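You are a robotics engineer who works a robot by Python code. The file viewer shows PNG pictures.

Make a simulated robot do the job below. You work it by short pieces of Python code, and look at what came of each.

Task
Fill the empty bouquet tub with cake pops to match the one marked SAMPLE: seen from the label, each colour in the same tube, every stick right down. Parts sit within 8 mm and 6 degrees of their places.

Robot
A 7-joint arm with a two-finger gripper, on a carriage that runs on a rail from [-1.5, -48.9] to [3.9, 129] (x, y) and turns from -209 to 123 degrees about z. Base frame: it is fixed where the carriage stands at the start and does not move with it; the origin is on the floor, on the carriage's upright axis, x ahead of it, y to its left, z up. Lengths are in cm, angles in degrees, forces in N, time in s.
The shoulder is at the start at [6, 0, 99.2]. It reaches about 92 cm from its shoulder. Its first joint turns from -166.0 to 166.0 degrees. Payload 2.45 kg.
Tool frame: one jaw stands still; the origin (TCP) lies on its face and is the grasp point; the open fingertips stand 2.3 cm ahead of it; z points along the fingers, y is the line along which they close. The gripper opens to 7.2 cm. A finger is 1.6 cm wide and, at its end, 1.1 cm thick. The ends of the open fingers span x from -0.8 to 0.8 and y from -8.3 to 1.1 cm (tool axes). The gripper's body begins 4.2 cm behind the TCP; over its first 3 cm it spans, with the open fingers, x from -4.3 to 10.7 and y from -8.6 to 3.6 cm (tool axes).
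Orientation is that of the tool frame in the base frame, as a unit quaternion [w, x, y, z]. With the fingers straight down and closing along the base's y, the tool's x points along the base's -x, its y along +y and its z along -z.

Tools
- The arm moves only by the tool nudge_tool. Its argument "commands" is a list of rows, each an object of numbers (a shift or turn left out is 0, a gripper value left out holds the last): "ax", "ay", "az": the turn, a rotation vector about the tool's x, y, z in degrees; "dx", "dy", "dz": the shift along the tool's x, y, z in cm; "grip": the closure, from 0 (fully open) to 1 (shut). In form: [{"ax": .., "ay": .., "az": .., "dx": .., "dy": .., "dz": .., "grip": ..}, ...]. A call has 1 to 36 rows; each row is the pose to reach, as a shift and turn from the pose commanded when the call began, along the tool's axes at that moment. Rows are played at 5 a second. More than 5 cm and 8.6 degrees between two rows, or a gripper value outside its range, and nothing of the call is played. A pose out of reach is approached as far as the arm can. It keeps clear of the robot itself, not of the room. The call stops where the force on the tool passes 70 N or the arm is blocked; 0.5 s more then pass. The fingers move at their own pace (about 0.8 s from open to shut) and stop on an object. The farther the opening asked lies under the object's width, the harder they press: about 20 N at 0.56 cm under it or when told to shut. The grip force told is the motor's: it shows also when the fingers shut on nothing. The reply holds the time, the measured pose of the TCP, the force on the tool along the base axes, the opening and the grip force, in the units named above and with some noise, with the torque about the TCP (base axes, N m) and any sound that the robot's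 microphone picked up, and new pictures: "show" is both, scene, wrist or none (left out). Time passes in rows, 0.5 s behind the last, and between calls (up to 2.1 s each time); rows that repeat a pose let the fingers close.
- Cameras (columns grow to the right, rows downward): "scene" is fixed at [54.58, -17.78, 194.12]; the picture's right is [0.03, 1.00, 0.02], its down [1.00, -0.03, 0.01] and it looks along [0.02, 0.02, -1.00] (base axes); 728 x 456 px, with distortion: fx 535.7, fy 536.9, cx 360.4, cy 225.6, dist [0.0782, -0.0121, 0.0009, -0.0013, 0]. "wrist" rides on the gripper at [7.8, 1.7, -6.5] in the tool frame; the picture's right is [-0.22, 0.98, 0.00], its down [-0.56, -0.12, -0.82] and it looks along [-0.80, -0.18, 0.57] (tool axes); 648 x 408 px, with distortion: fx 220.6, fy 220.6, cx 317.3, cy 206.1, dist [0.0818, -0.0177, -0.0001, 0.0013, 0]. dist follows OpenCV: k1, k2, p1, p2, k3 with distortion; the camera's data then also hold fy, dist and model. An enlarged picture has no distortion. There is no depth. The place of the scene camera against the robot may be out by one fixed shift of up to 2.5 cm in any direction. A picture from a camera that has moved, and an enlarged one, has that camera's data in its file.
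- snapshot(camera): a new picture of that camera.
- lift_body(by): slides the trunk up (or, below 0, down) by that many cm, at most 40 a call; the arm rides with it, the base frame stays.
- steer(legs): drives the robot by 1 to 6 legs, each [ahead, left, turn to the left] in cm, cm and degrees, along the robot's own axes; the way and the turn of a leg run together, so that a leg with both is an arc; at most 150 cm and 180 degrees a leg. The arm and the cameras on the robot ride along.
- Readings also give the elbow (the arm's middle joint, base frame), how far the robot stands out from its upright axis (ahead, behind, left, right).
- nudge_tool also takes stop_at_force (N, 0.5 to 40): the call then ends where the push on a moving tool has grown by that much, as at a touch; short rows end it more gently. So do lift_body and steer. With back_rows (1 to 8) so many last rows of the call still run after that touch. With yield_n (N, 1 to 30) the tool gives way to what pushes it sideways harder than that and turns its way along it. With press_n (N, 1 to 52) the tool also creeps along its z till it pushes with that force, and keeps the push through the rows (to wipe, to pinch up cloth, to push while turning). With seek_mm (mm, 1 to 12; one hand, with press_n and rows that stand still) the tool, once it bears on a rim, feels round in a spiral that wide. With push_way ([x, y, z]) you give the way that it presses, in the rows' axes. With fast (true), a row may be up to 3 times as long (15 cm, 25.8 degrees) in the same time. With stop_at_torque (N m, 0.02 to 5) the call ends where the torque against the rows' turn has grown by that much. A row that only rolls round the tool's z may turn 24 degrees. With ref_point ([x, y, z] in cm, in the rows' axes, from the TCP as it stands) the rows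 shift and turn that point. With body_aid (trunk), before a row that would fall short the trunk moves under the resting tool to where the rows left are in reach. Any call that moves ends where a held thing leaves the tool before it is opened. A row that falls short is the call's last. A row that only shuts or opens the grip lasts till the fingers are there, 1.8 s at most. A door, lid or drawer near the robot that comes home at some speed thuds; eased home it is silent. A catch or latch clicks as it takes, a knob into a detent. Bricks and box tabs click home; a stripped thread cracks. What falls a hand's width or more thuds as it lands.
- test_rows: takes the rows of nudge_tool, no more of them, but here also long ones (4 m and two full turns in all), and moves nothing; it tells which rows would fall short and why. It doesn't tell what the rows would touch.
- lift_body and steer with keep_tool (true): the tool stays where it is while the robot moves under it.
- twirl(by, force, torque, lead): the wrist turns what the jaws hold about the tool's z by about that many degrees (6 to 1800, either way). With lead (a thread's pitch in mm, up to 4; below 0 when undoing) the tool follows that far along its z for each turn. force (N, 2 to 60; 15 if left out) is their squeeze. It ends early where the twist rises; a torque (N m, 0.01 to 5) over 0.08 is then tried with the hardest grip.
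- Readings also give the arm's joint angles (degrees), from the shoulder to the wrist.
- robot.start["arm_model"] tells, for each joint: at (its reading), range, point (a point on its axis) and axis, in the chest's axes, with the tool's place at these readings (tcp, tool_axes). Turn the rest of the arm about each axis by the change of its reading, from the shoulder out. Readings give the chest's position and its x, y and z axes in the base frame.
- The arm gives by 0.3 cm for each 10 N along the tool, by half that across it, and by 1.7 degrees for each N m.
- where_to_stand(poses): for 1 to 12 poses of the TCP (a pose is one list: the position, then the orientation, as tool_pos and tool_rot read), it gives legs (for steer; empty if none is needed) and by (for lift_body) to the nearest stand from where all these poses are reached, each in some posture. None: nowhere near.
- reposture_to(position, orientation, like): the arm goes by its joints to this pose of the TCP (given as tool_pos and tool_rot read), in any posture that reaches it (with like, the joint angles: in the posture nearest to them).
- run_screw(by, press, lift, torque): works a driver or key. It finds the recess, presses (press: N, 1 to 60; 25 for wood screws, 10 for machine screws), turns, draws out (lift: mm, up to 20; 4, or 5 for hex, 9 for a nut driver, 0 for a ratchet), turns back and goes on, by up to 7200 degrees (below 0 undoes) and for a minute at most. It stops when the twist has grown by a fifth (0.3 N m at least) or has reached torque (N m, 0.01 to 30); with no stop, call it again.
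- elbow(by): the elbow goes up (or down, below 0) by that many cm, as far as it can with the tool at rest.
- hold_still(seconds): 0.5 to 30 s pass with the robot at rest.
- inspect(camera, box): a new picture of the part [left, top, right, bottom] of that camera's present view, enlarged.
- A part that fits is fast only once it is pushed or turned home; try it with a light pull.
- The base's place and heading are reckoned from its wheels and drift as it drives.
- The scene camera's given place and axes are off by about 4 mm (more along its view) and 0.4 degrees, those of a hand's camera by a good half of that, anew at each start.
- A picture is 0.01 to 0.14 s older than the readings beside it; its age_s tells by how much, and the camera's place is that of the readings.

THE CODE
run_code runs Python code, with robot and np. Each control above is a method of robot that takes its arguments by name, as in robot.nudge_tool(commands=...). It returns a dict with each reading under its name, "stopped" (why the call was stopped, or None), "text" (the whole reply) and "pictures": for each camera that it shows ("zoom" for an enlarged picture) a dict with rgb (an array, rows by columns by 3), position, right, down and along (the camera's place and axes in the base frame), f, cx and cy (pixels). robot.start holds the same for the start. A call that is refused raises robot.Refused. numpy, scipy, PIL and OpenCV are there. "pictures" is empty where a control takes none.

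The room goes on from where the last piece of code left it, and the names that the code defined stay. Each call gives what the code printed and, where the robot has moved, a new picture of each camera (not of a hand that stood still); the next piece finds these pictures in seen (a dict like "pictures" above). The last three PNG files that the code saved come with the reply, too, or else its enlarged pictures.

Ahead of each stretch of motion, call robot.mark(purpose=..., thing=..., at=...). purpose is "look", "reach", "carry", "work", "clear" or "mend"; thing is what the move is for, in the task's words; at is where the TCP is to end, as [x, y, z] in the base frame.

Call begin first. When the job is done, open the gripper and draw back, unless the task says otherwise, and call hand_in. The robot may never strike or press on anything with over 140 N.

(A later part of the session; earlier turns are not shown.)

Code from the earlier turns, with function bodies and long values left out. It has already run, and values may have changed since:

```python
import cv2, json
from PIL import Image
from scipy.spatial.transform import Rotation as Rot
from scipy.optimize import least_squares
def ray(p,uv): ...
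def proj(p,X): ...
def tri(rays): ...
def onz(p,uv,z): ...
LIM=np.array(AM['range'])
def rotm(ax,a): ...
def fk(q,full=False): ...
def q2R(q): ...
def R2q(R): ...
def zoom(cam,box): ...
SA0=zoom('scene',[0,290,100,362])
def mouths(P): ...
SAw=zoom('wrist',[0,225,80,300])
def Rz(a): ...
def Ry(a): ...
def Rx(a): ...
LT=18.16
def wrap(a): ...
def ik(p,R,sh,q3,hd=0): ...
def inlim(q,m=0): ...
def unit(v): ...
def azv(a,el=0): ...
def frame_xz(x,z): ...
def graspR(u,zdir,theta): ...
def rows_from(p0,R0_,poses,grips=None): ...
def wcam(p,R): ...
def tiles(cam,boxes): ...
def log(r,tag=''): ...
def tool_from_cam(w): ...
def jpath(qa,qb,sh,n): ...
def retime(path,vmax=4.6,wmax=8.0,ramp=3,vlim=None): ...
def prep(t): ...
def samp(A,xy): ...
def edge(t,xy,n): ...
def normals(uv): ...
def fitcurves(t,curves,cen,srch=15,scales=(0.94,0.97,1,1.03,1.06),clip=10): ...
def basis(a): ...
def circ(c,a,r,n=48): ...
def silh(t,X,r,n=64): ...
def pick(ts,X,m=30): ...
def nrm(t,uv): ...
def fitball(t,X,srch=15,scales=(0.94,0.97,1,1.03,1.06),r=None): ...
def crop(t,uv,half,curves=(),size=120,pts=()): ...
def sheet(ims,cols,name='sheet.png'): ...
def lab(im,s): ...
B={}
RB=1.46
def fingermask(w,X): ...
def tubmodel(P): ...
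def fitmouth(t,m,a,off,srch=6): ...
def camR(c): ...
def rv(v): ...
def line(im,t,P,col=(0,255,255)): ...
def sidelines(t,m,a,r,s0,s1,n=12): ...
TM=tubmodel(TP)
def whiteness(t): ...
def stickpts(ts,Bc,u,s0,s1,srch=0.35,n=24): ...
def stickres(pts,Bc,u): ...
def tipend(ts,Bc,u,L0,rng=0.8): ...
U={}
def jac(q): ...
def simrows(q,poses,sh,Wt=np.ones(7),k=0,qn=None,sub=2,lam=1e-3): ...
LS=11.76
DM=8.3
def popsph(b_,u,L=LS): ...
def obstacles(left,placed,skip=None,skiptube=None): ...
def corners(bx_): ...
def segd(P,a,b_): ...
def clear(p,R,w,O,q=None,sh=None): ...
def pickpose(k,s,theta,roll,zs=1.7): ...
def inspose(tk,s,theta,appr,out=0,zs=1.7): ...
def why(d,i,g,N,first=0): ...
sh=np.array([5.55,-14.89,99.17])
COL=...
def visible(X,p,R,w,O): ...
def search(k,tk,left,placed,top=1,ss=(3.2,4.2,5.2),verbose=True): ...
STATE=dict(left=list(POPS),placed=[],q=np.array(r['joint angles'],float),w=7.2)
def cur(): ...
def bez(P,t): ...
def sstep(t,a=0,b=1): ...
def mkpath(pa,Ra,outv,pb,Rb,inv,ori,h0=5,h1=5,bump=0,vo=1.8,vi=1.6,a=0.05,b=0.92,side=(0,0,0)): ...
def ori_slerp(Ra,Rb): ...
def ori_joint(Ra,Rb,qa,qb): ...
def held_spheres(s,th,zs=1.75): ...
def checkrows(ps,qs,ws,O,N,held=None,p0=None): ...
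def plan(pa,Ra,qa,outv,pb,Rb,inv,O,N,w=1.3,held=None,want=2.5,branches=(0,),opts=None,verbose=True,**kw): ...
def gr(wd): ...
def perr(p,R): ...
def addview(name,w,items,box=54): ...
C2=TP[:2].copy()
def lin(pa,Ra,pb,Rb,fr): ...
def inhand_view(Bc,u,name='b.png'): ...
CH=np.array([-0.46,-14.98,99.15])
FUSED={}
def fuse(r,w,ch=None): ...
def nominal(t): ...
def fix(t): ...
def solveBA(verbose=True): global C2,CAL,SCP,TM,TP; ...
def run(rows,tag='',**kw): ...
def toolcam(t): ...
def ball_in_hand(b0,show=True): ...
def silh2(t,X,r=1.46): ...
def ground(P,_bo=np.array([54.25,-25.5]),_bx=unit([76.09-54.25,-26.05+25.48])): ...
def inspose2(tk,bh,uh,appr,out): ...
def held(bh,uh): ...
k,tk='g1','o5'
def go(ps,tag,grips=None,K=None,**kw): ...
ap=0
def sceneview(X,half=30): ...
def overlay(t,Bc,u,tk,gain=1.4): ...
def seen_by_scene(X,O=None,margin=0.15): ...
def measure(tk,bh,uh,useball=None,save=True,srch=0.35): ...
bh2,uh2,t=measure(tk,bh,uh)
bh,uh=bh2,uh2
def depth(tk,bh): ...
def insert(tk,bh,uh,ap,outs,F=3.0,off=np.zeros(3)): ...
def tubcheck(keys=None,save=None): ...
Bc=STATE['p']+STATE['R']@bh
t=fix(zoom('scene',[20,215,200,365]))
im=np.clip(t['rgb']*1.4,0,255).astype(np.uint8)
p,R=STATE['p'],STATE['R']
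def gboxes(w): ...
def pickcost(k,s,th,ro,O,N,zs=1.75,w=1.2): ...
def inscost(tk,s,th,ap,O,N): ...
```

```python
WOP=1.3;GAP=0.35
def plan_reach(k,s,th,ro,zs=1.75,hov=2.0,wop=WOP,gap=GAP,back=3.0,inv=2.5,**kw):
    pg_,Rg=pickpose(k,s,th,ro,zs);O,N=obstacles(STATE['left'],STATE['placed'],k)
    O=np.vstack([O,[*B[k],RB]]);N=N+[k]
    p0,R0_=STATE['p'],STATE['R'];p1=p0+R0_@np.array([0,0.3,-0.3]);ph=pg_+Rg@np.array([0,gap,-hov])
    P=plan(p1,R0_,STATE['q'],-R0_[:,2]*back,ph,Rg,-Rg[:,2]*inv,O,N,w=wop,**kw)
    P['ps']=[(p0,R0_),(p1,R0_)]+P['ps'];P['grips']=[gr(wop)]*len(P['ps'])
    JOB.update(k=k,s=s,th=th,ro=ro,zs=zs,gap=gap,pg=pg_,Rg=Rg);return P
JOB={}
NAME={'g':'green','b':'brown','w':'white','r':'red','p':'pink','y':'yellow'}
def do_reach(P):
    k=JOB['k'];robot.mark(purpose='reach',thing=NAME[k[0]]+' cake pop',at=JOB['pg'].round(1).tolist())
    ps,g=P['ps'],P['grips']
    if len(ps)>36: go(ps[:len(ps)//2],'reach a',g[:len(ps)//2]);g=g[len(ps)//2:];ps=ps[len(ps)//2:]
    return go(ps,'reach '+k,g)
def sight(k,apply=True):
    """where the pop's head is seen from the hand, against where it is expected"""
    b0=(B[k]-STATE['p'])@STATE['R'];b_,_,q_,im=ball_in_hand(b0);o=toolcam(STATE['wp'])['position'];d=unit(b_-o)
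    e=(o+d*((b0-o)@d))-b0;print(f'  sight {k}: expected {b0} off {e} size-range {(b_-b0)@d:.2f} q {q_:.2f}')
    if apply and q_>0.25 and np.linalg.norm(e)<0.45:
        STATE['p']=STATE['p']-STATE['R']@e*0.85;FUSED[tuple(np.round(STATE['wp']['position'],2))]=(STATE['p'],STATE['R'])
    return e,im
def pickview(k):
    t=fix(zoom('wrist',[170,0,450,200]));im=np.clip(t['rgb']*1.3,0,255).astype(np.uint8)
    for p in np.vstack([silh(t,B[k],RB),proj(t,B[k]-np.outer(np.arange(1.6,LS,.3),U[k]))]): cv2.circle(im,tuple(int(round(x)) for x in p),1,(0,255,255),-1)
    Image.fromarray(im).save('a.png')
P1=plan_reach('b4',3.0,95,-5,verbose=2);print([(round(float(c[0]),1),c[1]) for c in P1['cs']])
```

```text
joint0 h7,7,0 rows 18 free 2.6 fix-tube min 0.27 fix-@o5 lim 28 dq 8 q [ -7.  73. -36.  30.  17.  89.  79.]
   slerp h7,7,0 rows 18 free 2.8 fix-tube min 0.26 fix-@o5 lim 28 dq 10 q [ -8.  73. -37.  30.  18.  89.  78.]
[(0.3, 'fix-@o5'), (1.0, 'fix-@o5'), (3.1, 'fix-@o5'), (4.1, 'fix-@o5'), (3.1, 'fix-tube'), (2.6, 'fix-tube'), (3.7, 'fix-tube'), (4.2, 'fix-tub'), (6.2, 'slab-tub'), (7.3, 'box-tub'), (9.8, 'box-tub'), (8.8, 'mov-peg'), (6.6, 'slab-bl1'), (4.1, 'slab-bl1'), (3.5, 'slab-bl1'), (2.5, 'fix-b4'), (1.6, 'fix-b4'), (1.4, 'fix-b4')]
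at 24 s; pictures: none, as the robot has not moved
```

```python
def do_reach(P,prev=None):
    k=JOB['k'];ps,g=P['ps'],P['grips']
    robot.mark(purpose='reach',thing=NAME[k[0]]+' cake pop',at=JOB['pg'].round(1).tolist())
    if len(ps)>36: go(ps[:len(ps)//2],'reach a',g[:len(ps)//2]);g=g[len(ps)//2:];ps=ps[len(ps)//2:]
    return go(ps,'reach '+k,g)
r=do_reach(P1)
e,im=sight('b4');pickview('b4')
def seated(keys,save=True):
    ims=[];out={}
    for k_ in keys:
        m,a=TM[k_];X=m+DM*a;t=sceneview(X,38);c_,s_,q_=fitball(t,X,22,(.97,1,1.03));o,d=ray(t,c_)
        e=o+d*((X-o)@d)-X;out[k_]=e;ims.append(lab(crop(t,c_,90,[silh(t,X,RB)],100),k_));print(f'  seated {k_}: off {e} |{np.linalg.norm(e):.2f}| scale {s_:.3f} q {q_:.2f}')
    if save: sheet(ims,min(len(ims),10),'b.png')
    return out
seated(['o5']);STATE['tk']=None;tubcheck();
```

```text
[reach b4] t=28.7 p=[ 80.62 -12.88  89.19] F=[-0.4, -1.0, -0.4] w=1.28 ff=0.1 q=[ -7.  73. -33.  30.  14.  88.  80.] tr=11.5 stop=None 
     err [0.07 0.01 0.22] [-0.02 -0.18 -0.15]
  sight b4: expected [ 2.94 -0.61  4.14] off [ 0.08 -0.    0.03] size-range -0.07 q 0.59
  seated o5: off [ 0.04 -0.26  0.12] |0.29| scale 1.000 q 0.72
  tub shift [-0.  0.] turn 0.00 n 18 spread [0. 0.]
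at 29 s; pictures: scene, wrist, a.png, b.png
```

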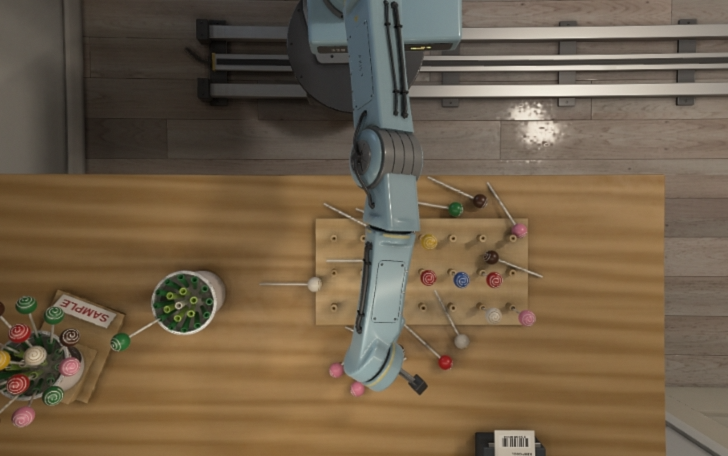

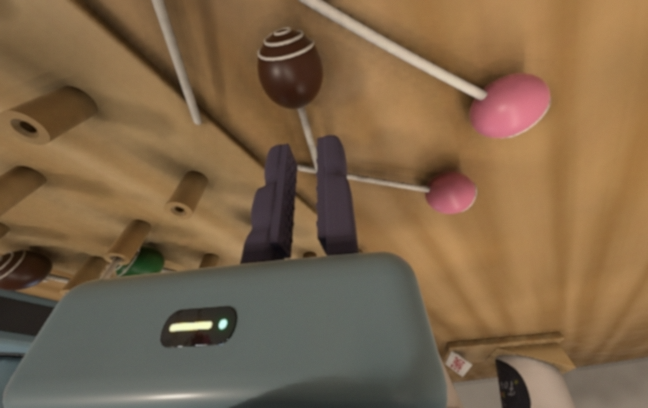

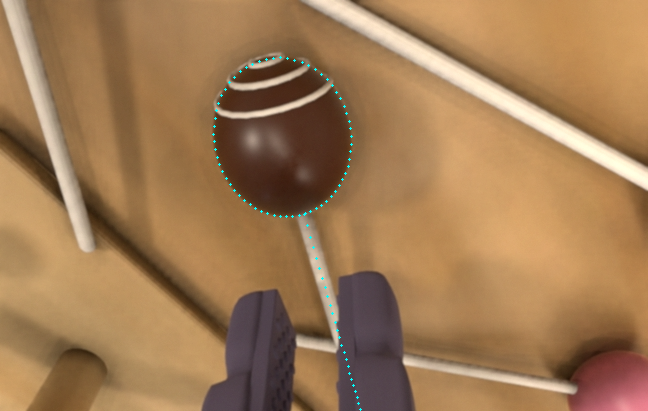

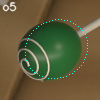

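```python
def grasp(close=True):
    k=JOB['k'];pg_,Rg=pickpose(k,JOB['s'],JOB['th'],JOB['ro'],JOB['zs'])
    r=go(lin(STATE['p'],STATE['R'],pg_+Rg[:,1]*JOB['gap']*.8,Rg,[.35,.7,.92,1]),'down '+k,stop_at_force=4)
    e,im=sight(k);b0=(B[k]-STATE['p'])@STATE['R'];u=U[k]@STATE['R'];g=b0-u*b0[0]/u[0];print('  stick crosses the fingers at',g,'dir',u)
    if close and r['stopped'] is None and g[2]<2.0 and -STATE['w']+0.2<g[1]<-0.1: return shut()
def shut(dz=0):
    k=JOB['k'];b0=(B[k]-STATE['p'])@STATE['R'];u=U[k]@STATE['R'];g=b0-u*b0[0]/u[0]
    p1=STATE['p']+STATE['R']@np.array([0,g[1]+0.15,dz]);r=go([(p1,STATE['R'])]*3,'close '+k,[1.0]*3)
    b0=(B[k]-STATE['p'])@STATE['R'];uh=U[k]@STATE['R'];uh[1]=0;uh=unit(uh);b0[1]=-0.13
    b_,by_,q_,im=ball_in_hand(b0);o=toolcam(STATE['wp'])['position'];d=unit(b_-o)
    rng=0.6*((b0-o)@d)+0.4*((b_-o)@d+RNGB.get(k[0],0.1));bh=o+d*rng
    print('  in hand: expected',b0,'seen',b_,'q %.2f'%q_,'->',bh,'theta %.1f'%np.degrees(np.arccos(-uh[2])))
    JOB.update(bh=bh,uh=uh,seen0=b_);Image.fromarray(im).save('a.png');return r
RNGB={'g':0.18}
r=grasp()
```

```text
[down b4] t=30.1 p=[ 80.86 -12.5   87.05] F=[-0.4, -0.5, 0.0] w=1.28 ff=0.1 q=[ -7.  75. -33.  29.  15.  86.  81.] tr=11.5 stop=None 
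     err [0.06 0.12 0.05] [-0.04 -0.2  -0.13]
  sight b4: expected [ 2.94 -0.49  2.02] off [-0.03  0.02 -0.01] size-range -0.07 q 0.49
  stick crosses the fingers at [ 0.   -0.47  1.76] dir [ 1.   -0.    0.09]
[close b4] t=30.7 p=[ 80.6  -12.27  86.88] F=[-1.8, 0.7, 0.7] w=0.4 ff=17.5 q=[ -8.  74. -32.  32.  16.  84.  80.] tr=11.5 stop=None ['mean force: [0.04, 0.15, 0.13]']
     err [ 0.06  0.14 -0.11] [-0.05 -0.13 -0.06]
  in hand: expected [ 2.87 -0.13  1.97] seen [ 2.89 -0.11  1.82] q 0.52 -> [ 2.83 -0.14  1.92] theta 95.0
at 31 s; pictures: scene, wrist, a.png
```

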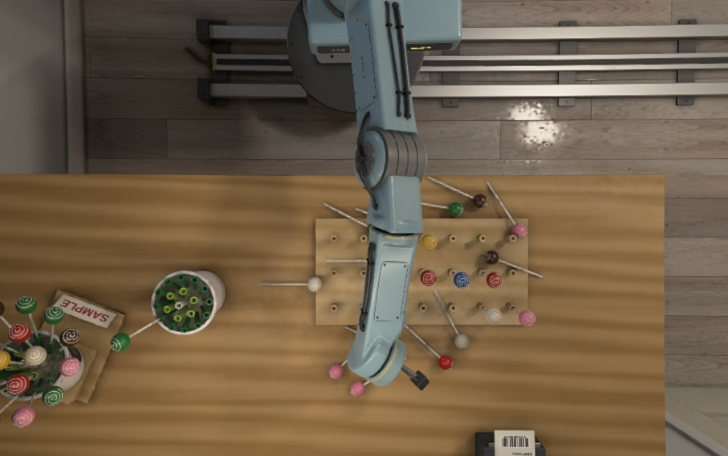

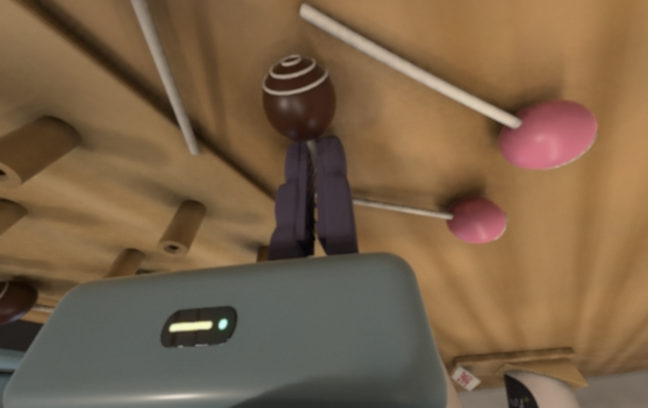

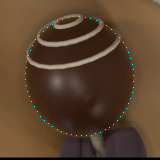

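```python
DM=8.35;HOV=LS-DM+0.9
def ins_check(tk,ap,q):
    bh,uh=JOB['bh'],JOB['uh'];O,N=obstacles([x for x in STATE['left'] if x!=JOB['k']],STATE['placed'],None,tk)
    ps=[inspose2(tk,bh,uh,ap,o) for o in np.linspace(HOV,0,5)];qs=simrows(q,ps,sh)
    p,R=ps[-1];ps2=[(p+R@np.array([0,.3,-z]),R) for z in (0,1.5,3.3)];qs2=simrows(qs[-1],ps2,sh)
    c1=min(checkrows(ps,qs,[.4]*5,O,N));c2=min(checkrows(ps2,qs2,[WOP]*3,O,N));qq=np.vstack([qs,qs2]);m_,a=TM[tk]
    vis=visible(m_+1.2*a,*ps[0],.4,np.vstack([O,[*(m_+(.9+LS)*a),RB]]))
    return f'in {c1[0]:.1f} {c1[1]}, out {c2[0]:.1f} {c2[1]}, lim {np.minimum(qq-LIM[:,0],LIM[:,1]-qq).min():.0f} vis {vis:.1f}'
def plan_carry(tk,ap,lift=None,inv=1.5,**kw):
    bh,uh=JOB['bh'],JOB['uh'];O,N=obstacles([x for x in STATE['left'] if x!=JOB['k']],STATE['placed'])
    ph,Rh=inspose2(tk,bh,uh,ap,HOV);k=JOB['k']
    if lift is None: lift=U[k]*4.2 if U[k][2]>.9 else np.array([0,0,3.])
    P=plan(STATE['p'],STATE['R'],STATE['q'],lift,ph,Rh,TM[tk][1]*inv,O,N,w=0.4,held=held(bh,uh),**kw)
    P.update(tk=tk,ap=ap);print('    ap',ap,ins_check(tk,ap,P['qs'][-1]));return P
def do_carry(P):
    tk,ap=P['tk'],P['ap'];JOB.update(tk=tk,ap=ap);STATE['tk']=tk;k=JOB['k'];assert COL[tk]==k[0]
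    robot.mark(purpose='carry',thing=NAME[k[0]]+' cake pop',at=inspose2(tk,JOB['bh'],JOB['uh'],ap,0)[0].round(1).tolist())
    ps=P['ps']
    if len(ps)>36: go(ps[:len(ps)//2],'carry a');ps=ps[len(ps)//2:]
    r=go(ps,'carry '+k);hover_measure();return r
def hover_measure(**kw):
    b_,by_,q_,im=ball_in_hand(JOB['bh']);o=toolcam(STATE['wp'])['position'];d0=unit(JOB['seen0']-o);d=unit(b_-o)
    print('  slip in hand',(d-d0)*np.linalg.norm(b_-o),'range %.2f q %.2f'%(np.linalg.norm(b_-o)-np.linalg.norm(JOB['seen0']-o),q_))
    JOB['bh2'],JOB['uh2'],t=measure(JOB['tk'],JOB['bh'],JOB['uh'],**kw)
PC={ap:plan_carry('o4',ap,want=2.3) for ap in (-30,-20,-10)}
```

```text
slerp h7,7,0 rows 18 free 3.6 slab-bl1 min 0.44 pop-ground lim 27 dq 10 q [ 15.  50. -27.  66.  88.  12. 103.]
    ap -30 in 1.5 box-tube, out 1.5 box-tube, lim 42 vis -1.3
   slerp h7,7,0 rows 18 free 3.6 pop-tub min 0.44 pop-ground lim 26 dq 10 q [ 20.  50. -23.  66.  90.  25.  91.]
    ap -20 in 1.1 fixb-@o5, out 1.2 fixb-@o5, lim 51 vis -1.4
   slerp h7,7,0 rows 17 free 3.2 slab-@o5 min 0.44 pop-ground lim 26 dq 9 q [ 25.  51. -20.  63.  86.  38.  87.]
    ap -10 in 0.8 fixb-@o5, out 0.9 fixb-@o5, lim 61 vis -1.6
at 31 s; pictures: none, as the robot has not moved
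```

```python
r=do_carry(PC[-20])
```

```text
[carry b4] t=34.6 p=[ 76.1  -53.3  106.52] F=[-0.3, -0.4, -0.8] w=0.36 ff=17.2 q=[ 17.  51. -29.  65.  91.  28.  93.] tr=11.5 stop=None 
     err [ 0.12 -0.11  0.03] [ 0.11  0.18 -0.07]
  slip in hand [-0.01  0.01 -0.  ] range -0.07 q 0.60
  measure o4: ball yes pts 0 (0.0-0.0) dB [ 0.1  -0.09  0.06] (tool [0.11 0.05 0.09]) du [0. 0. 0.] tip h 1.08 lat [ 0.08 -0.11 -0.07] ang 0.13 Lapp nan view 50
at 35 s; pictures: scene, wrist, a.png
```

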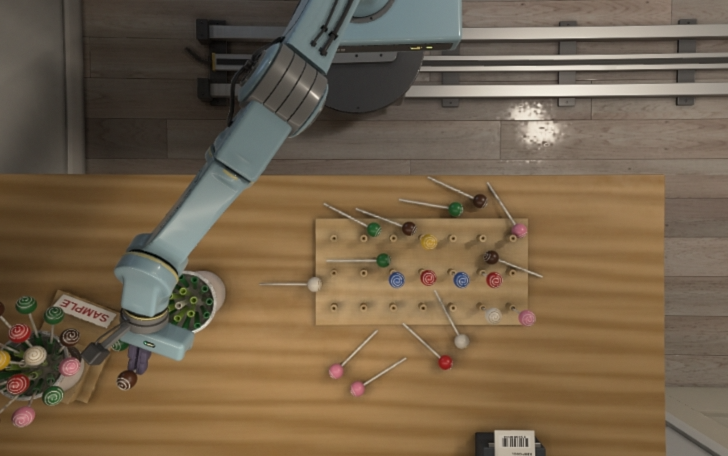

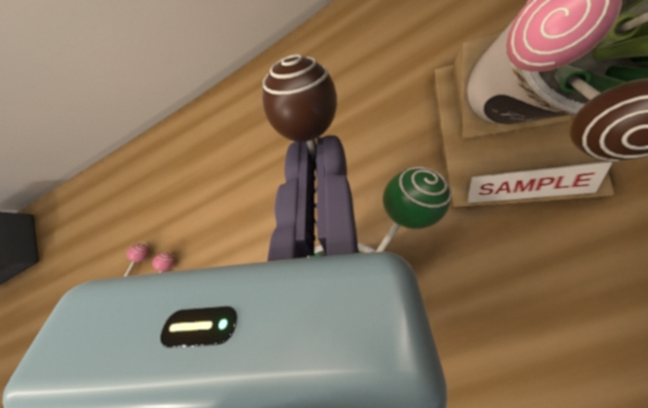

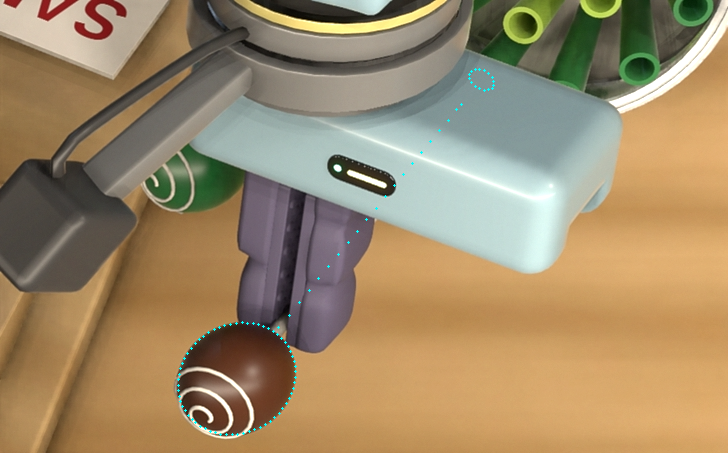

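```python
OUT_SEEN=[4.05,3.75,3.45,3.15,2.75,2.25,1.75,1.25,.85,.55,.35,.2,.08,-.03,-.14,-.25,-.36,-.47]
OUT_BLIND=[4.05,3.8,3.62,3.46,3.3,3.12,2.9,2.6,2.2,1.72,1.25,.85,.55,.35,.2,.08,-.03,-.14,-.25,-.36,-.47]
def do_insert(blind=False,F=3.0):
    tk,ap,k=JOB['tk'],JOB['ap'],JOB['k'];bh,uh=JOB['bh2'],JOB['uh2']
    robot.mark(purpose='work',thing=NAME[k[0]]+' cake pop',at=inspose2(tk,bh,uh,ap,0)[0].round(1).tolist())
    r=insert(tk,bh,uh,ap,OUT_BLIND if blind else OUT_SEEN,F);ds,t=tubcheck()
    b_,by_,q_,im=ball_in_hand(JOB['bh']);o=toolcam(STATE['wp'])['position'];print('  slip in hand',(unit(b_-o)-unit(JOB['seen0']-o))*np.linalg.norm(b_-o))
    Bc=STATE['p']+STATE['R']@bh;t=sceneview(Bc-5*TM[tk][1],38);Image.fromarray(overlay(t,Bc,STATE['R']@uh,tk)).save('a.png')
    h,lat=depth(tk,bh);return r['stopped'] is not None and abs(h-DM)<0.3
def done():
    STATE['left'].remove(JOB['k']);STATE['placed'].append(JOB['tk']);STATE['tk']=None
_run=run
def run(rows,tag='',**kw):
    r=robot.nudge_tool(commands=rows,**kw);w=log(r,tag);p,R=fuse(r,w)
    STATE.update(q=np.array(r['joint angles'],float),p=p,R=R,w=r['gripper_width'],r=r,wp=w)
    extra=[l for l in r['text'].split('\n') if not l.startswith(('stopped in row','clock','tool_','wrist_force','ft_','gripper_w','finger_f','joint angles','elbow','joints allow','trunk','robot x','stands','chest','mean force'))]
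    print(f"[{tag}] t={r['clock']} p={p} F={r['wrist_force']} w={r['gripper_width']} q={STATE['q'].round()} tr={r['trunk travel left (down, up)'][1]} stop={r['stopped'] and r['stopped'][:70]} {extra or ''}")
    return r
ok=do_insert(blind=True);print(ok)
```

```text
[insert o4] t=38.6 p=[ 74.11 -52.23 102.8 ] F=[0.4, 0.0, 0.9] w=0.36 q=[ 16.  50. -28.  75. 109.  29.  72.] tr=11.4 stop=stopped in row 18: the force on the tool changed by as much as was ask 
     err [ 0.35 -0.25  0.51] [ 0.08  0.22 -0.07]
     ball 8.52 over mouth, lat [ 0.07 -0.1  -0.06], axial force 1.0, side [-0.02  0.22  0.07] torque [-0.04, 0.0, 0.02]
  tub shift [-0.  0.] turn 0.01 n 2 spread [0. 0.]
  slip in hand [0.   0.01 0.  ]
True
at 39 s; pictures: scene, wrist, a.png
```

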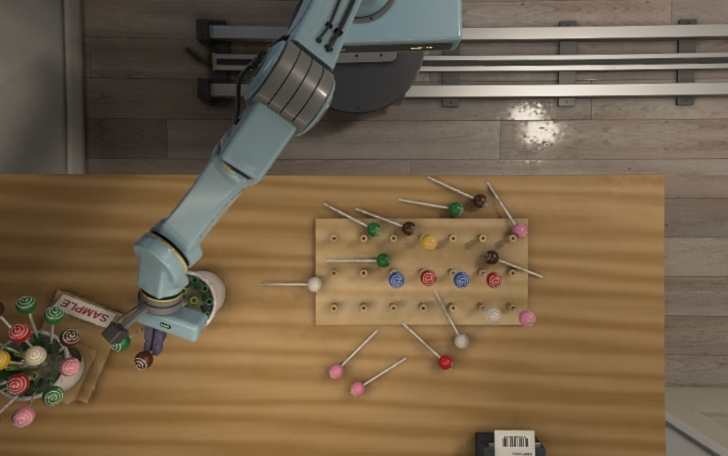

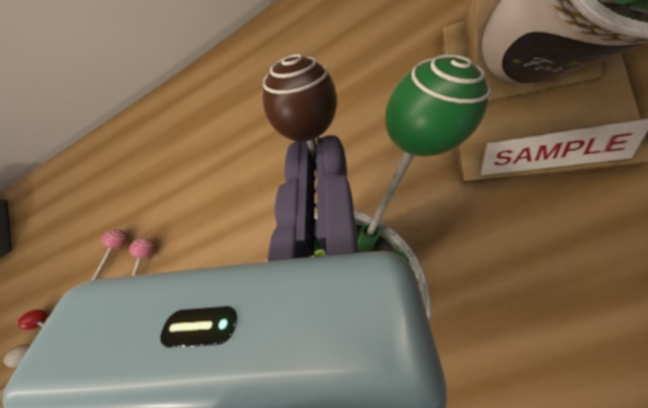

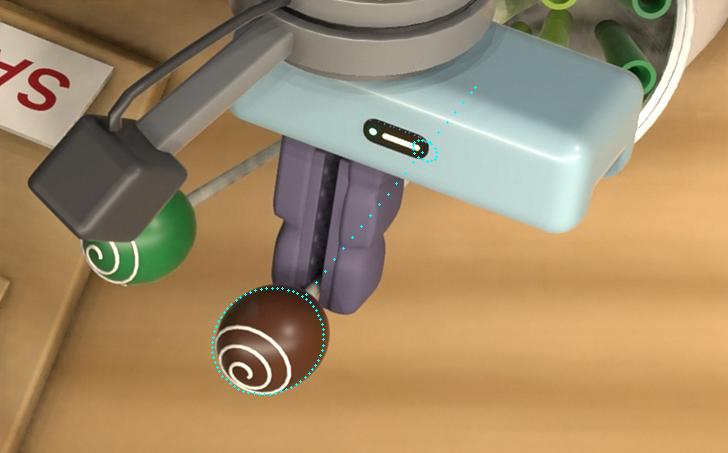

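```python
done()
def remeasure(k,tz=None):
    """a lying pop as the scene camera sees it now"""
    t=sceneview(B[k]-5*U[k],46);c_,s_,q_=fitball(t,B[k],20,(.97,1,1.03));Bn=onz(t,c_,B[k][2]);u=U[k].copy()
    for it in range(2):
        pts=stickpts([t],Bn,u,2.2,11,0.5 if it==0 else 0.15)
        s=least_squares(lambda x:stickres(pts,Bn,Rz(x[0])@u)/0.02,[0],loss='cauchy');u=Rz(s.x[0])@u
    print(f'  {k}: moved {Bn-B[k]} turned {np.degrees(np.arctan2(np.cross(U[k],u)[2],U[k][:2]@u[:2])):.1f} q {q_:.2f} n {len(pts)} med {np.median(np.abs(s.fun)):.1f}');return Bn,u
for kk in ('p2','p3'):
    Bn,u=remeasure(kk);u=unit(unit(u*[1,1,0])+[0,0,np.tan(np.arcsin((1.47-.2)/LS))]);B[kk]=np.r_[Bn[:2],85.55];U[kk]=u
for kk in ('p2','p3'):
    O,N=obstacles(STATE['left'],STATE['placed'],kk);out=[]
    for s in (2.7,3.0):
      for th in range(84,112,3):
        for ro in range(0,36,2):
            p,R=pickpose(kk,s,th,ro,1.8)
            for q3 in (30,40,50,60,70):
                sol=ik(p,R,sh,q3)
                if sol and sol[0][3]>24 and 0<sol[1][4]<152: break
            else: continue
            q=sol[1];d,i,g=clear(p,R,1.2,O,q,sh);out.append((round(float(min(g[:4])),2),s,th,ro,why(d,i,g,N,4),round(float(g[4:].min()),1),q.round()))
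    out.sort(key=lambda x:-x[0])
    for o in out[:5]: print(kk,o)
for tk_,pl_ in (('o3',STATE['placed']),('o1',STATE['placed']+['o3','o2']),('o1',STATE['placed']+['o3'])):
    O2,N2=obstacles(STATE['left'],pl_,None,tk_)
    for th in (90,96,102):
        print(tk_,th,[(ap,)+(lambda c:(c[2],round(float(c[3]),1)) if c else ())(inscost(tk_,2.8,th,ap,O2,N2)) for ap in (-15,0,15,30)])
Image.new('RGB',(8,8)).save('a.png')
```

```text
p2: moved [ 0.21 -0.01  0.  ] turned 0.3 q 0.67 n 24 med 0.1
  p3: moved [-0.02  0.05  0.  ] turned 0.0 q 0.63 n 24 med 0.0
p2 (0.4, 2.7, 108, 0, 'fore-bl1 2.5', 5.1, array([  5.,  76.,  30.,  27., 152., -80.,  85.]))
p2 (0.39, 2.7, 105, 2, 'fore-bl1 3.2', 5.3, array([  8.,  78.,  40.,  26., 147., -83.,  85.]))
p2 (0.38, 2.7, 111, 0, 'fore-bl1 2.4', 4.9, array([  6.,  74.,  30.,  34., 146., -76.,  89.]))
p2 (0.37, 3.0, 108, 0, 'fore-bl1 2.6', 5.1, array([  6.,  75.,  30.,  30., 151., -79.,  86.]))
p2 (0.36, 2.7, 108, 2, 'fore-bl1 3.2', 5.0, array([  7.,  74.,  30.,  33., 150., -75.,  86.]))
p3 (0.03, 2.7, 84, 34, 'slab-p2 1.9', 4.0, array([ 15.,  84.,  70.,  24., 143., -66.,  79.]))
p3 (0.03, 2.7, 87, 32, 'slab-p2 2.4', 4.1, array([ 14.,  82.,  60.,  26., 148., -63.,  81.]))
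p3 (0.03, 2.7, 90, 30, 'slab-p2 2.8', 4.2, array([ 13.,  81.,  60.,  27., 143., -64.,  85.]))
p3 (0.02, 2.7, 93, 28, 'slab-p2 3.2', 4.3, array([ 11.,  79.,  50.,  27., 148., -62.,  87.]))
p3 (0.02, 2.7, 96, 26, 'fore-bl1 3.1', 4.3, array([ 10.,  80.,  50.,  27., 144., -64.,  90.]))
o3 90 [(-15, 'fix-@o4 1.8', -1.6), (0, 'fixb-@o4 1.5', -1.6), (15, 'fixb-@o4 0.9', -1.3), (30,)]
o3 96 [(-15, 'box-tube 1.6', -1.6), (0, 'box-tube 1.4', -1.6), (15, 'fixb-@o4 0.9', -0.9), (30,)]
o3 102 [(-15, 'box-tube 0.8', -1.5), (0, 'box-tube 0.6', -1.2), (15, 'box-tube 0.7', -0.6), (30, 'slab-@o5 -0.2', 0.6)]
o1 90 [(-15, 'fix-@o2 2.1', 0.6), (0, 'fix-@o2 1.9', -0.5), (15, 'fix-@o2 1.7', -0.9), (30, 'fix-@o2 1.7', -0.3)]
o1 96 [(-15, 'box-tub 1.7', 0.5), (0, 'box-tub 1.7', -0.3), (15, 'box-tub 1.9', -0.9), (30, 'box-tube 1.9', -0.2)]
o1 102 [(-15, 'box-tub 0.8', 0.5), (0, 'box-tub 0.8', -0.3), (15, 'box-tub 1.0', -0.4), (30, 'box-tube 1.0', -0.2)]
o1 90 [(-15, 'box-tub 2.6', 0.6), (0, 'box-tub 2.6', -0.5), (15, 'box-tub 2.8', -0.9), (30, 'box-tube 2.8', -0.3)]
o1 96 [(-15, 'box-tub 1.7', 0.5), (0, 'box-tub 1.7', -0.3), (15, 'box-tub 1.9', -0.9), (30, 'box-tube 1.9', -0.2)]
o1 102 [(-15, 'box-tub 0.8', 0.5), (0, 'box-tub 0.8', -0.3), (15, 'box-tub 1.0', -0.4), (30, 'box-tube 1.0', -0.2)]
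at 39 s; pictures: a.png
```

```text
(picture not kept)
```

```python
def jcheck(qa,qb,w,O,N,heldS=None,n=40):
    ps=jpath(qa,qb,sh,n);qs=[qa+(qb-qa)*s for s in np.linspace(0,1,n)];cs=checkrows(ps,qs,[w]*n,O,N,heldS)
    P=np.array([p for p,R in ps]);dev=segd(P,P[0],P[-1]).max();sink=min(P[0,2],P[-1,2])-P[:,2].min();c=min(cs)
    return c[0],f'clear {c[0]:.1f} {c[1]} at {cs.index(c)}/{n}, dev {dev:.1f}, sink {sink:.1f}, dq {(qb-qa).round()}'
sh=CH+[6,0,0]
kk='p2';prm=(2.7,97,8);pg_,Rg=pickpose(kk,*prm,1.8);O,N=obstacles(STATE['left'],STATE['placed'])
p0,R0_=STATE['p'],STATE['R']
for up in (2,5):
    p2_=p0+R0_@np.array([0,.3,-4.5])+[0,0,up];qa_=simrows(STATE['q'],[(p2_,R0_)],sh,sub=6)[-1]
    for hv in (4,7,10):
      for q3 in (45,55):
        ph=pg_+Rg@np.array([0,GAP,-2])+(hv-2)*unit([-.15,0,1]);sol=ik(ph,Rg,sh,q3)
        if sol: print(up,hv,q3,sol[1].round(),jcheck(qa_,sol[1],WOP,O,N)[1])
print(ik(pg_,Rg,sh,50),clear(pg_,Rg,1.2,O)[2][:4])
```

```text
2 4 45 [ 12.  73.  45.  29. 155. -85.  82.] clear 1.4 fix-@o4 at 3/40, dev 7.4, sink 0.0, dq [  -2.   32.   74.  -54.   48. -115.   12.]
2 4 55 [ 14.  75.  55.  29. 146. -88.  85.] clear 1.6 fix-@o4 at 2/40, dev 7.2, sink 0.0, dq [  -1.   33.   84.  -54.   39. -118.   15.]
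2 7 45 [ 12.  71.  45.  29. 157. -88.  83.] clear 1.4 fix-@o4 at 3/40, dev 7.5, sink 0.0, dq [  -2.   29.   74.  -54.   50. -118.   13.]
2 7 55 [ 14.  73.  55.  29. 148. -90.  86.] clear 1.6 fix-@o4 at 2/40, dev 7.3, sink 0.0, dq [  -1.   31.   84.  -54.   41. -121.   16.]
2 10 45 [ 12.  69.  45.  28. 159. -91.  84.] clear 1.4 fix-@o4 at 3/40, dev 7.7, sink 0.0, dq [  -3.   27.   74.  -56.   52. -122.   14.]
2 10 55 [ 13.  71.  55.  28. 151. -94.  86.] clear 1.6 fix-@o4 at 2/40, dev 7.5, sink 0.0, dq [  -1.   29.   84.  -56.   43. -124.   16.]
5 4 45 [ 12.  73.  45.  29. 155. -85.  82.] clear 2.4 fix-@o4 at 3/40, dev 8.2, sink 0.0, dq [  -3.   34.   73.  -52.   56. -113.    4.]
5 4 55 [ 14.  75.  55.  29. 146. -88.  85.] clear 2.4 fix-@o4 at 3/40, dev 8.1, sink 0.0, dq [  -2.   35.   83.  -52.   47. -116.    6.]
5 7 45 [ 12.  71.  45.  29. 157. -88.  83.] clear 2.5 fix-@o4 at 3/40, dev 8.1, sink 0.0, dq [  -3.   31.   73.  -52.   58. -116.    4.]
5 7 55 [ 14.  73.  55.  29. 148. -90.  86.] clear 2.5 fix-@o4 at 3/40, dev 8.0, sink 0.0, dq [  -2.   33.   83.  -52.   50. -119.    7.]
5 10 45 [ 12.  69.  45.  28. 159. -91.  84.] clear 2.6 fix-@o4 at 3/40, dev 8.3, sink 0.0, dq [  -3.   29.   73.  -53.   61. -120.    5.]
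5 10 55 [ 13.  71.  55.  28. 151. -94.  86.] clear 2.6 fix-@o4 at 3/40, dev 8.2, sink 0.0, dq [  -2.   31.   83.  -53.   52. -122.    7.]
[array([   9.35,   80.37,   50.  ,   18.97,  -80.47,   86.8 , -150.66]), array([  9.35,  80.37,  50.  ,  18.97, 150.14, -86.8 ,  79.95])] [0.34 2.73 0.66 3.11]
at 39 s; pictures: none, as the robot has not moved
```

```python
def repo(p,R,q,tag):
    r=robot.reposture_to(position=[float(x) for x in p],orientation=R2q(R),like=[float(x) for x in q]);w=log(r,tag);pf,Rf=fuse(r,w)
    e=pf-p;er=Rot.from_matrix(Rf@R.T).as_rotvec();STATE.update(q=np.array(r['joint angles'],float),p=pf,R=Rf,w=r['gripper_width'],r=r,wp=w)
    print(f"[{tag}] t={r['clock']} p={pf} err {e} {np.degrees(er)} F={r['wrist_force']} w={r['gripper_width']} q={STATE['q'].round()} tr={r['trunk travel left (down, up)'][1]} stop={r['stopped']}")
    if np.linalg.norm(e)<.5: STATE['p']=p+.6*e;STATE['R']=Rot.from_rotvec(.6*er).as_matrix()@R;FUSED[tuple(np.round(w['position'],2))]=(STATE['p'],STATE['R'])
    return r
def retreat_rows(dv,back=3.0,wop=WOP):
    p0,R0_=STATE['p'],STATE['R'];p1=p0+R0_@np.array([0,.3,-.3]);A=p1-R0_[:,2]*back
    path=[(p1+(A-p1)*t,R0_) for t in np.linspace(0,1,8,endpoint=False)]+[(bez([A,A-R0_[:,2]*2,A+dv],t),R0_) for t in np.linspace(0,1,20)]
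    return [(p0,R0_),(p1,R0_)]+retime(path,3.0,8,2)
prm=(2.7,99,10);pg_,Rg=pickpose(kk,*prm,1.8);print(ik(pg_,Rg,sh,50)[1],clear(pg_,Rg,1.2,O)[2][:4])
ps=retreat_rows(np.array([-2.5,3,5.5]));qs=simrows(STATE['q'],ps,sh);print([(round(float(c[0]),1),c[1]) for c in checkrows(ps,qs,[WOP]*len(ps),O,N)])
ph=pg_+Rg@np.array([0,GAP,-2])+4*unit([-.15,0,1]);qb=ik(ph,Rg,sh,52)[1];c,tx=jcheck(qs[-1],qb,WOP,O,N);print(qb,tx)
assert c>2.5 and ik(pg_,Rg,sh,50)[1][3]>25
JOB.clear();JOB.update(k=kk,s=prm[0],th=prm[1],ro=prm[2],zs=1.8,gap=GAP,pg=pg_,Rg=Rg)
robot.mark(purpose='clear',thing='brown cake pop',at=ps[-1][0].round(1).tolist())
r=go(ps,'release',[gr(WOP)]*len(ps))
robot.mark(purpose='reach',thing='pink cake pop',at=pg_.round(1).tolist())
r=repo(ph,Rg,qb,'to p2');print(r['text'].split('\n')[:2])
seated(['o4','o5']);pickview(kk)
```

```text
[ 13.74  76.69  50.    31.99 144.7  -77.83  83.49] [0.28 2.61 0.68 3.08]
[(-0.1, 'fix-@o4'), (0.2, 'fix-@o4'), (0.4, 'fix-@o4'), (1.8, 'fix-@o5'), (3.1, 'fix-@o5'), (4.9, 'fix-@o5'), (6.3, 'fix-@o5'), (6.8, 'fix-@o5')]
[ 16.47  70.39  52.    38.29 145.91 -81.16  86.93] clear 4.5 fix-p2 at 39/40, dev 6.2, sink 0.0, dq [   5.   34.   82.  -50.   40. -109.   15.]
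[release] t=40.8 p=[ 68.7  -48.47 109.68] F=[-0.4, 1.8, 0.8] w=1.27 q=[ 12.  36. -29.  88. 106.  28.  71.] tr=11.4 stop=None 
     err [0.02 0.05 0.01] [-0.01 -0.    0.08]
[to p2] t=44.8 p=[ 81.56 -20.19  92.66] err [-0.05 -0.04 -0.07] [0.03 0.03 0.18] F=[-0.2, 0.3, 0.2] w=1.27 q=[ 16.  70.  50.  39. 147. -80.  86.] tr=11.4 stop=None
['clock: 44.8', 'tool_pos: [81.56, -20.23, 92.61]']
  seated o4: off [0.27 0.   0.07] |0.28| scale 1.004 q 0.70
  seated o5: off [ 0.06 -0.21  0.1 ] |0.24| scale 1.000 q 0.73
at 45 s; pictures: scene, wrist, b.png, a.png
```

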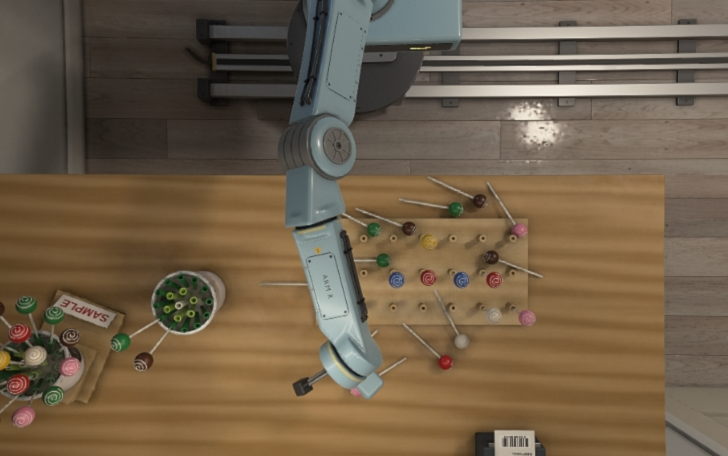

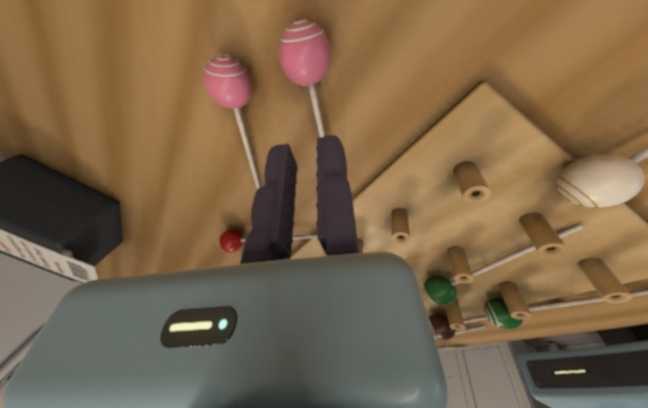

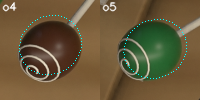

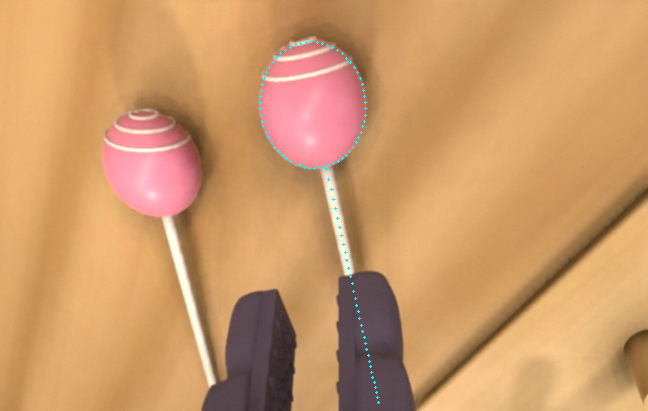

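```python
def grasp(close=True,zmax=2.0):
    k=JOB['k'];pg_,Rg=pickpose(k,JOB['s'],JOB['th'],JOB['ro'],JOB['zs']);y=Rg[:,1].copy()
    if U[k][2]<.9 and y[2]<0: y[2]=0;y/=y@Rg[:,1]
    pe=pg_+y*JOB['gap']*.8;D=np.linalg.norm(pe-STATE['p'])
    if D>3:
        mid=pe-Rg[:,2]*2+(Rg[:,1]*.1);n=int(np.ceil(np.linalg.norm(mid-STATE['p'])/1.2));ps=lin(STATE['p'],STATE['R'],mid,Rg,np.arange(1,n+1)/n)+lin(mid,Rg,pe,Rg,[.4,.72,.92,1])
    else: ps=lin(STATE['p'],STATE['R'],pe,Rg,[.35,.7,.92,1])
    r=go(ps,'down '+k,stop_at_force=4)
    e,im=sight(k);b0=(B[k]-STATE['p'])@STATE['R'];u=U[k]@STATE['R'];g=b0-u*b0[0]/u[0];print('  stick crosses the fingers at',g,'dir',u)
    if close and r['stopped'] is None and g[2]<zmax and -STATE['w']+0.2<g[1]<-0.1 and np.linalg.norm(e)<0.3: return shut()
    pickview(k)
def shut(dz=0):
    k=JOB['k'];R=STATE['R'];b0=(B[k]-STATE['p'])@R;u=U[k]@R;g=b0-u*b0[0]/u[0];y=R[:,1].copy()
    if U[k][2]<.9 and y[2]<0: y[2]=0;y/=y@R[:,1]
    p1=STATE['p']+y*(g[1]+0.16)+R[:,2]*dz;r=go([(p1,R)]*3,'close '+k,[1.0]*3)
    b0=(B[k]-STATE['p'])@STATE['R'];uh=U[k]@STATE['R'];uh[1]=0;uh=unit(uh);b0[1]=-0.13
    b_,by_,q_,im=ball_in_hand(b0);o=toolcam(STATE['wp'])['position'];d=unit(b_-o)
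    rng=0.6*((b0-o)@d)+0.4*((b_-o)@d+RNGB.get(k[0],0.12));bh=o+d*rng
    print('  in hand: expected',b0,'seen',b_,'q %.2f'%q_,'->',bh,'theta %.1f'%np.degrees(np.arccos(-uh[2])))
    JOB.update(bh=bh,uh=uh,seen0=b_);Image.fromarray(im).save('a.png');return r
e,im=sight('p2')
b0=(B['p3']-STATE['p'])@STATE['R'];b_,_,q_,im=ball_in_hand(b0);o=toolcam(STATE['wp'])['position'];d=unit(b_-o);print('p3 off',STATE['R']@((o+d*((b0-o)@d))-b0),q_)
r=grasp()
```

```text
sight p2: expected [ 2.03 -0.34  8.12] off [0.01 0.   0.01] size-range -0.41 q 0.64
p3 off [ 0.02 -0.01  0.  ] 0.6550165890168249
[down p2] t=47.9 p=[ 82.89 -20.36  86.93] F=[0.3, -1.1, -0.3] w=1.27 q=[ 14.  76.  50.  33. 145. -77.  83.] tr=11.4 stop=None 
     err [ 0.03 -0.09 -0.  ] [-0.06  0.02  0.12]
  sight p2: expected [ 2.62 -0.49  2.26] off [-0.06  0.06 -0.02] size-range -0.21 q 0.68
  stick crosses the fingers at [ 0.   -0.44  1.84] dir [0.99 0.   0.16]
[close p2] t=48.6 p=[ 83.09 -20.11  86.95] F=[0.3, 0.7, 0.3] w=0.42 q=[ 14.  77.  50.  32. 145. -78.  84.] tr=11.4 stop=None 
     err [-0.06 -0.    0.01] [-0.01  0.   -0.13]
  in hand: expected [ 2.6  -0.13  2.21] seen [ 2.67 -0.07  2.  ] q 0.64 -> [ 2.58 -0.1   2.16] theta 99.0
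at 49 s; pictures: scene, wrist, a.png
```

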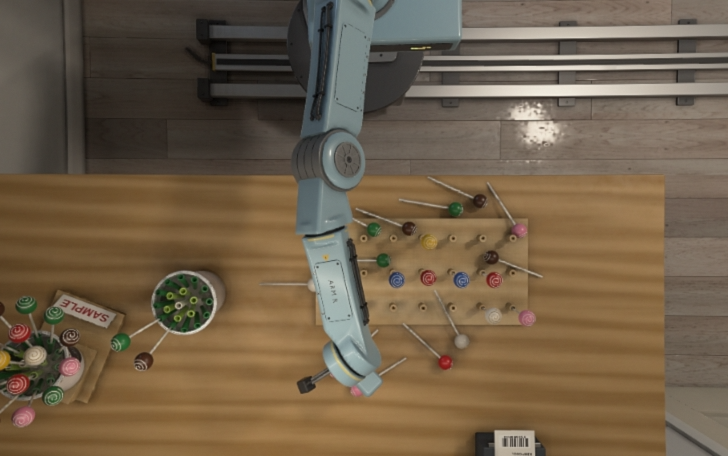

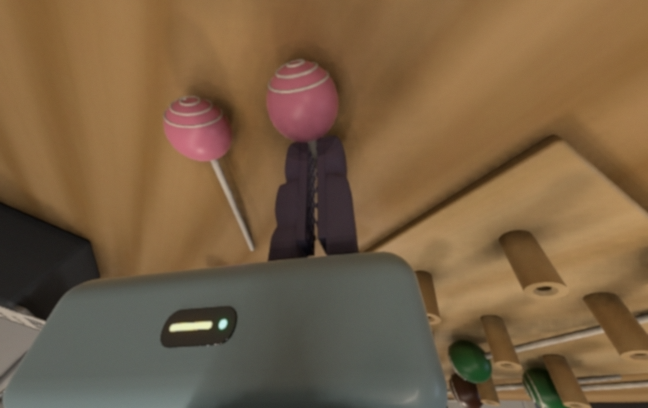

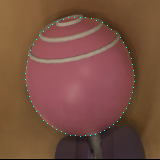

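```python
PC={ap:plan_carry('o3',ap,want=2.3,verbose=3,branches=(0,1)) for ap in (-15,0)}
for ap in (-15,0):
    ph,Rh=inspose2('o3',JOB['bh'],JOB['uh'],ap,HOV)
    for q3 in (-20,0,20,40,60): print(ap,[x.round() for x in ik(ph,Rh,sh,q3)])
```

```text
slerp h4,4,0 rows 14 free 3.0 pop-tub min 0.50 pop-ground lim 17 dq 22 q [ 53.  56.  53.  73.  60. -18.  81.]
   joint0 h4,4,0 rows 14 free 3.1 pop-tub min 0.54 pop-ground lim 17 dq 30 q [ 53.  56.  53.  73.  60. -17.  82.]
   joint1 h4,4,0 rows 19 free 4.1 pop-ground min 0.53 pop-ground lim -5 dq 16 q [ 39.  47.  22.  73. -14.  -8. 171.]
    ap -15 in 1.3 box-tube, out 1.3 box-tube, lim 57 vis -1.7
   slerp h4,4,0 rows 14 free 3.1 pop-tub min 0.51 pop-ground lim 18 dq 14 q [ 61.  69.  77.  66. 114. -21.  11.]
   joint0 h4,4,0 rows 15 free 3.3 pop-tub min 0.53 pop-ground lim 17 dq 20 q [ 52.  55.  43.  66.  31.  12. 102.]
   joint1 h14,14,8 rows 55 free 3.1 cam-@o4 min 0.54 pop-ground lim 15 dq 7 q [  7.  61. -59.  66. -39. -67. -74.]
    ap 0 in 1.1 box-tube, out 1.1 box-tube, lim 49 vis -1.4
-15 [array([ 17.,  47., -20.,  73., 115.,  25.,  51.]), array([  17.,   47.,  -20.,   73.,  -52.,  -25., -116.])]
-15 [array([ 27.,  46.,   0.,  73., 123.,  16.,  36.]), array([  27.,   46.,    0.,   73.,  -49.,  -16., -137.])]
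-15 [array([ 38.,  47.,  20.,  73., 156.,   8.,  -5.]), array([ 38.,  47.,  20.,  73., -20.,  -8., 179.])]
-15 [array([  48.,   51.,   40.,   73., -142.,   11.,  -82.]), array([ 48.,  51.,  40.,  73.,  44., -11., 104.])]
-15 [array([  55.,   59.,   60.,   73., -127.,   22., -117.]), array([ 55.,  59.,  60.,  73.,  64., -22.,  74.])]
0 [array([ 22.,  50., -20.,  66.,  90.,  45.,  66.]), array([ 22.,  50., -20.,  66., -67., -45., -91.])]
0 [array([32., 49.,  0., 66., 82., 34., 67.]), array([ 32.,  49.,   0.,  66., -81., -34., -95.])]
0 [array([41., 50., 20., 66., 69., 23., 73.]), array([ 41.,  50.,  20.,  66., -99., -23., -95.])]
0 [array([50., 54., 40., 66., 41., 13., 94.]), array([  50.,   54.,   40.,   66., -133.,  -13.,  -79.])]
0 [array([ 57.,  61.,  60.,  66., -35.,  12., 156.]), array([ 57.,  61.,  60.,  66., 151., -12., -18.])]
at 49 s; pictures: none, as the robot has not moved
```

```python
PC={ap:plan_carry('o3',ap,want=2.8,verbose=2,branches=(1,),opts=[(6,6,0),(9,9,3)]) for ap in (-22,-30)}
for ap,P in PC.items(): print(ap,P['qs'][::2].round())
```

```text
joint1 h6,6,0 rows 16 free 4.1 pop-tub min 0.53 pop-ground lim 17 dq 15 q [ 39.  48.  26.  74.  37. -16. 122.]
   slerp h6,6,0 rows 14 free 3.9 pop-tub min 0.52 pop-ground lim 16 dq 21 q [ 49.  53.  46.  74.  53. -25.  96.]
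    ap -22 in 1.5 box-tube, out 1.5 box-tube, lim 42 vis -1.6
   joint1 h6,6,0 rows 15 free 4.1 pop-tub min 0.53 pop-ground lim 17 dq 12 q [ 37.  48.  27.  75.  52. -28. 113.]
   slerp h6,6,0 rows 14 free 3.9 pop-tub min 0.52 pop-ground lim 16 dq 18 q [ 42.  50.  36.  75.  54. -32. 106.]
    ap -30 in 1.6 box-tube, out 1.6 box-tube, lim 46 vis -1.6
-22 [[ 13.  77.  50.  31. 146. -79.  83.]
 [ 13.  74.  50.  29. 147. -82.  84.]
 [ 16.  64.  41.  46. 133. -69.  95.]
 [ 16.  57.  31.  58. 116. -58. 107.]
 [ 18.  52.  22.  67.  92. -46. 121.]
 [ 24.  49.  20.  72.  62. -36. 132.]
 [ 33.  47.  20.  69.  44. -16. 122.]
 [ 39.  48.  25.  74.  38. -16. 122.]]
-30 [[ 13.  77.  50.  31. 146. -79.  83.]
 [ 13.  74.  50.  29. 147. -83.  84.]
 [ 16.  64.  42.  45. 134. -71.  92.]
 [ 18.  57.  33.  56. 118. -60. 100.]
 [ 20.  52.  26.  64.  97. -49. 108.]
 [ 26.  49.  22.  68.  74. -36. 111.]
 [ 35.  48.  24.  72.  56. -25. 109.]
 [ 37.  48.  27.  75.  52. -28. 113.]]
at 49 s; pictures: none, as the robot has not moved
```

```python
r=do_carry(PC[-30])
```

```text
[carry p2] t=52.1 p=[ 77.22 -47.96 106.53] F=[0.0, -0.2, 0.4] w=0.42 q=[ 39.  49.  31.  75.  53. -30. 110.] tr=11.4 stop=None 
     err [ 0.   -0.08  0.02] [0.25 0.08 0.03]
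  slip in hand [ 0.01 -0.01  0.01] range 0.03 q 0.54
  measure o3: ball no pts 0 (0.0-0.0) dB [0. 0. 0.] (tool [0. 0. 0.]) du [-0. -0. -0.] tip h 0.91 lat [-0.01 -0.03  0.  ] ang 0.13 Lapp nan view 44
at 52 s; pictures: scene, wrist, a.png
```

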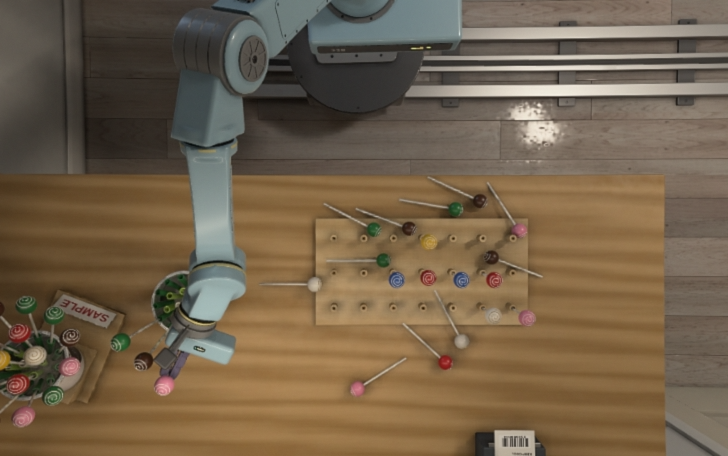

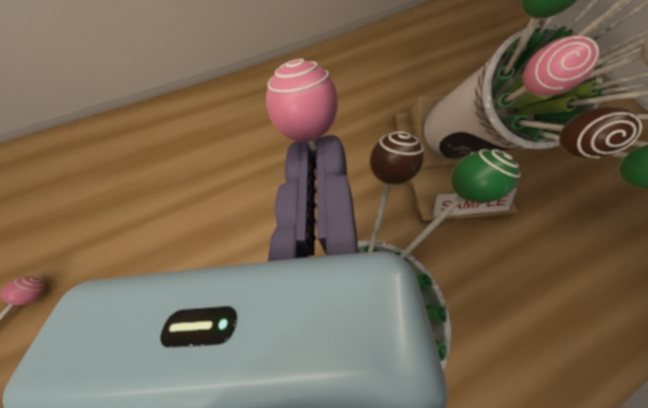

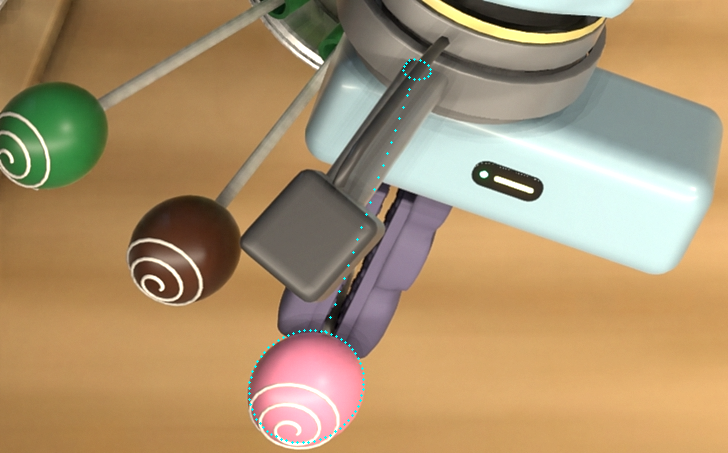

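```python
hover_measure(useball=True)
ok=do_insert(blind=True);print(ok)
```

```text
slip in hand [ 0.01 -0.01  0.01] range 0.03 q 0.55
  measure o3: ball yes pts 0 (0.0-0.0) dB [ 0.07 -0.    0.02] (tool [ 0.05 -0.02  0.06]) du [-0. -0. -0.] tip h 0.96 lat [ 0.04 -0.03 -0.02] ang 0.13 Lapp nan view 44
[insert o3] t=56.3 p=[ 74.97 -47.89 102.85] F=[0.2, 0.0, -0.1] w=0.42 q=[ 44.  50.  35.  83.  44. -37. 120.] tr=11.5 stop=stopped in row 18: the force on the tool changed by as much as was ask 
     err [0.22 0.07 0.49] [-0.3  -0.03 -0.04]
     ball 8.42 over mouth, lat [-0.05  0.07  0.03], axial force 0.0, side [ 0.19 -0.   -0.11] torque [-0.01, -0.05, 0.0]
  tub shift [-0. -0.] turn 0.02 n 5 spread [0.01 0.  ]
  slip in hand [ 0.02 -0.01  0.01]
True
at 56 s; pictures: scene, wrist, a.png
```

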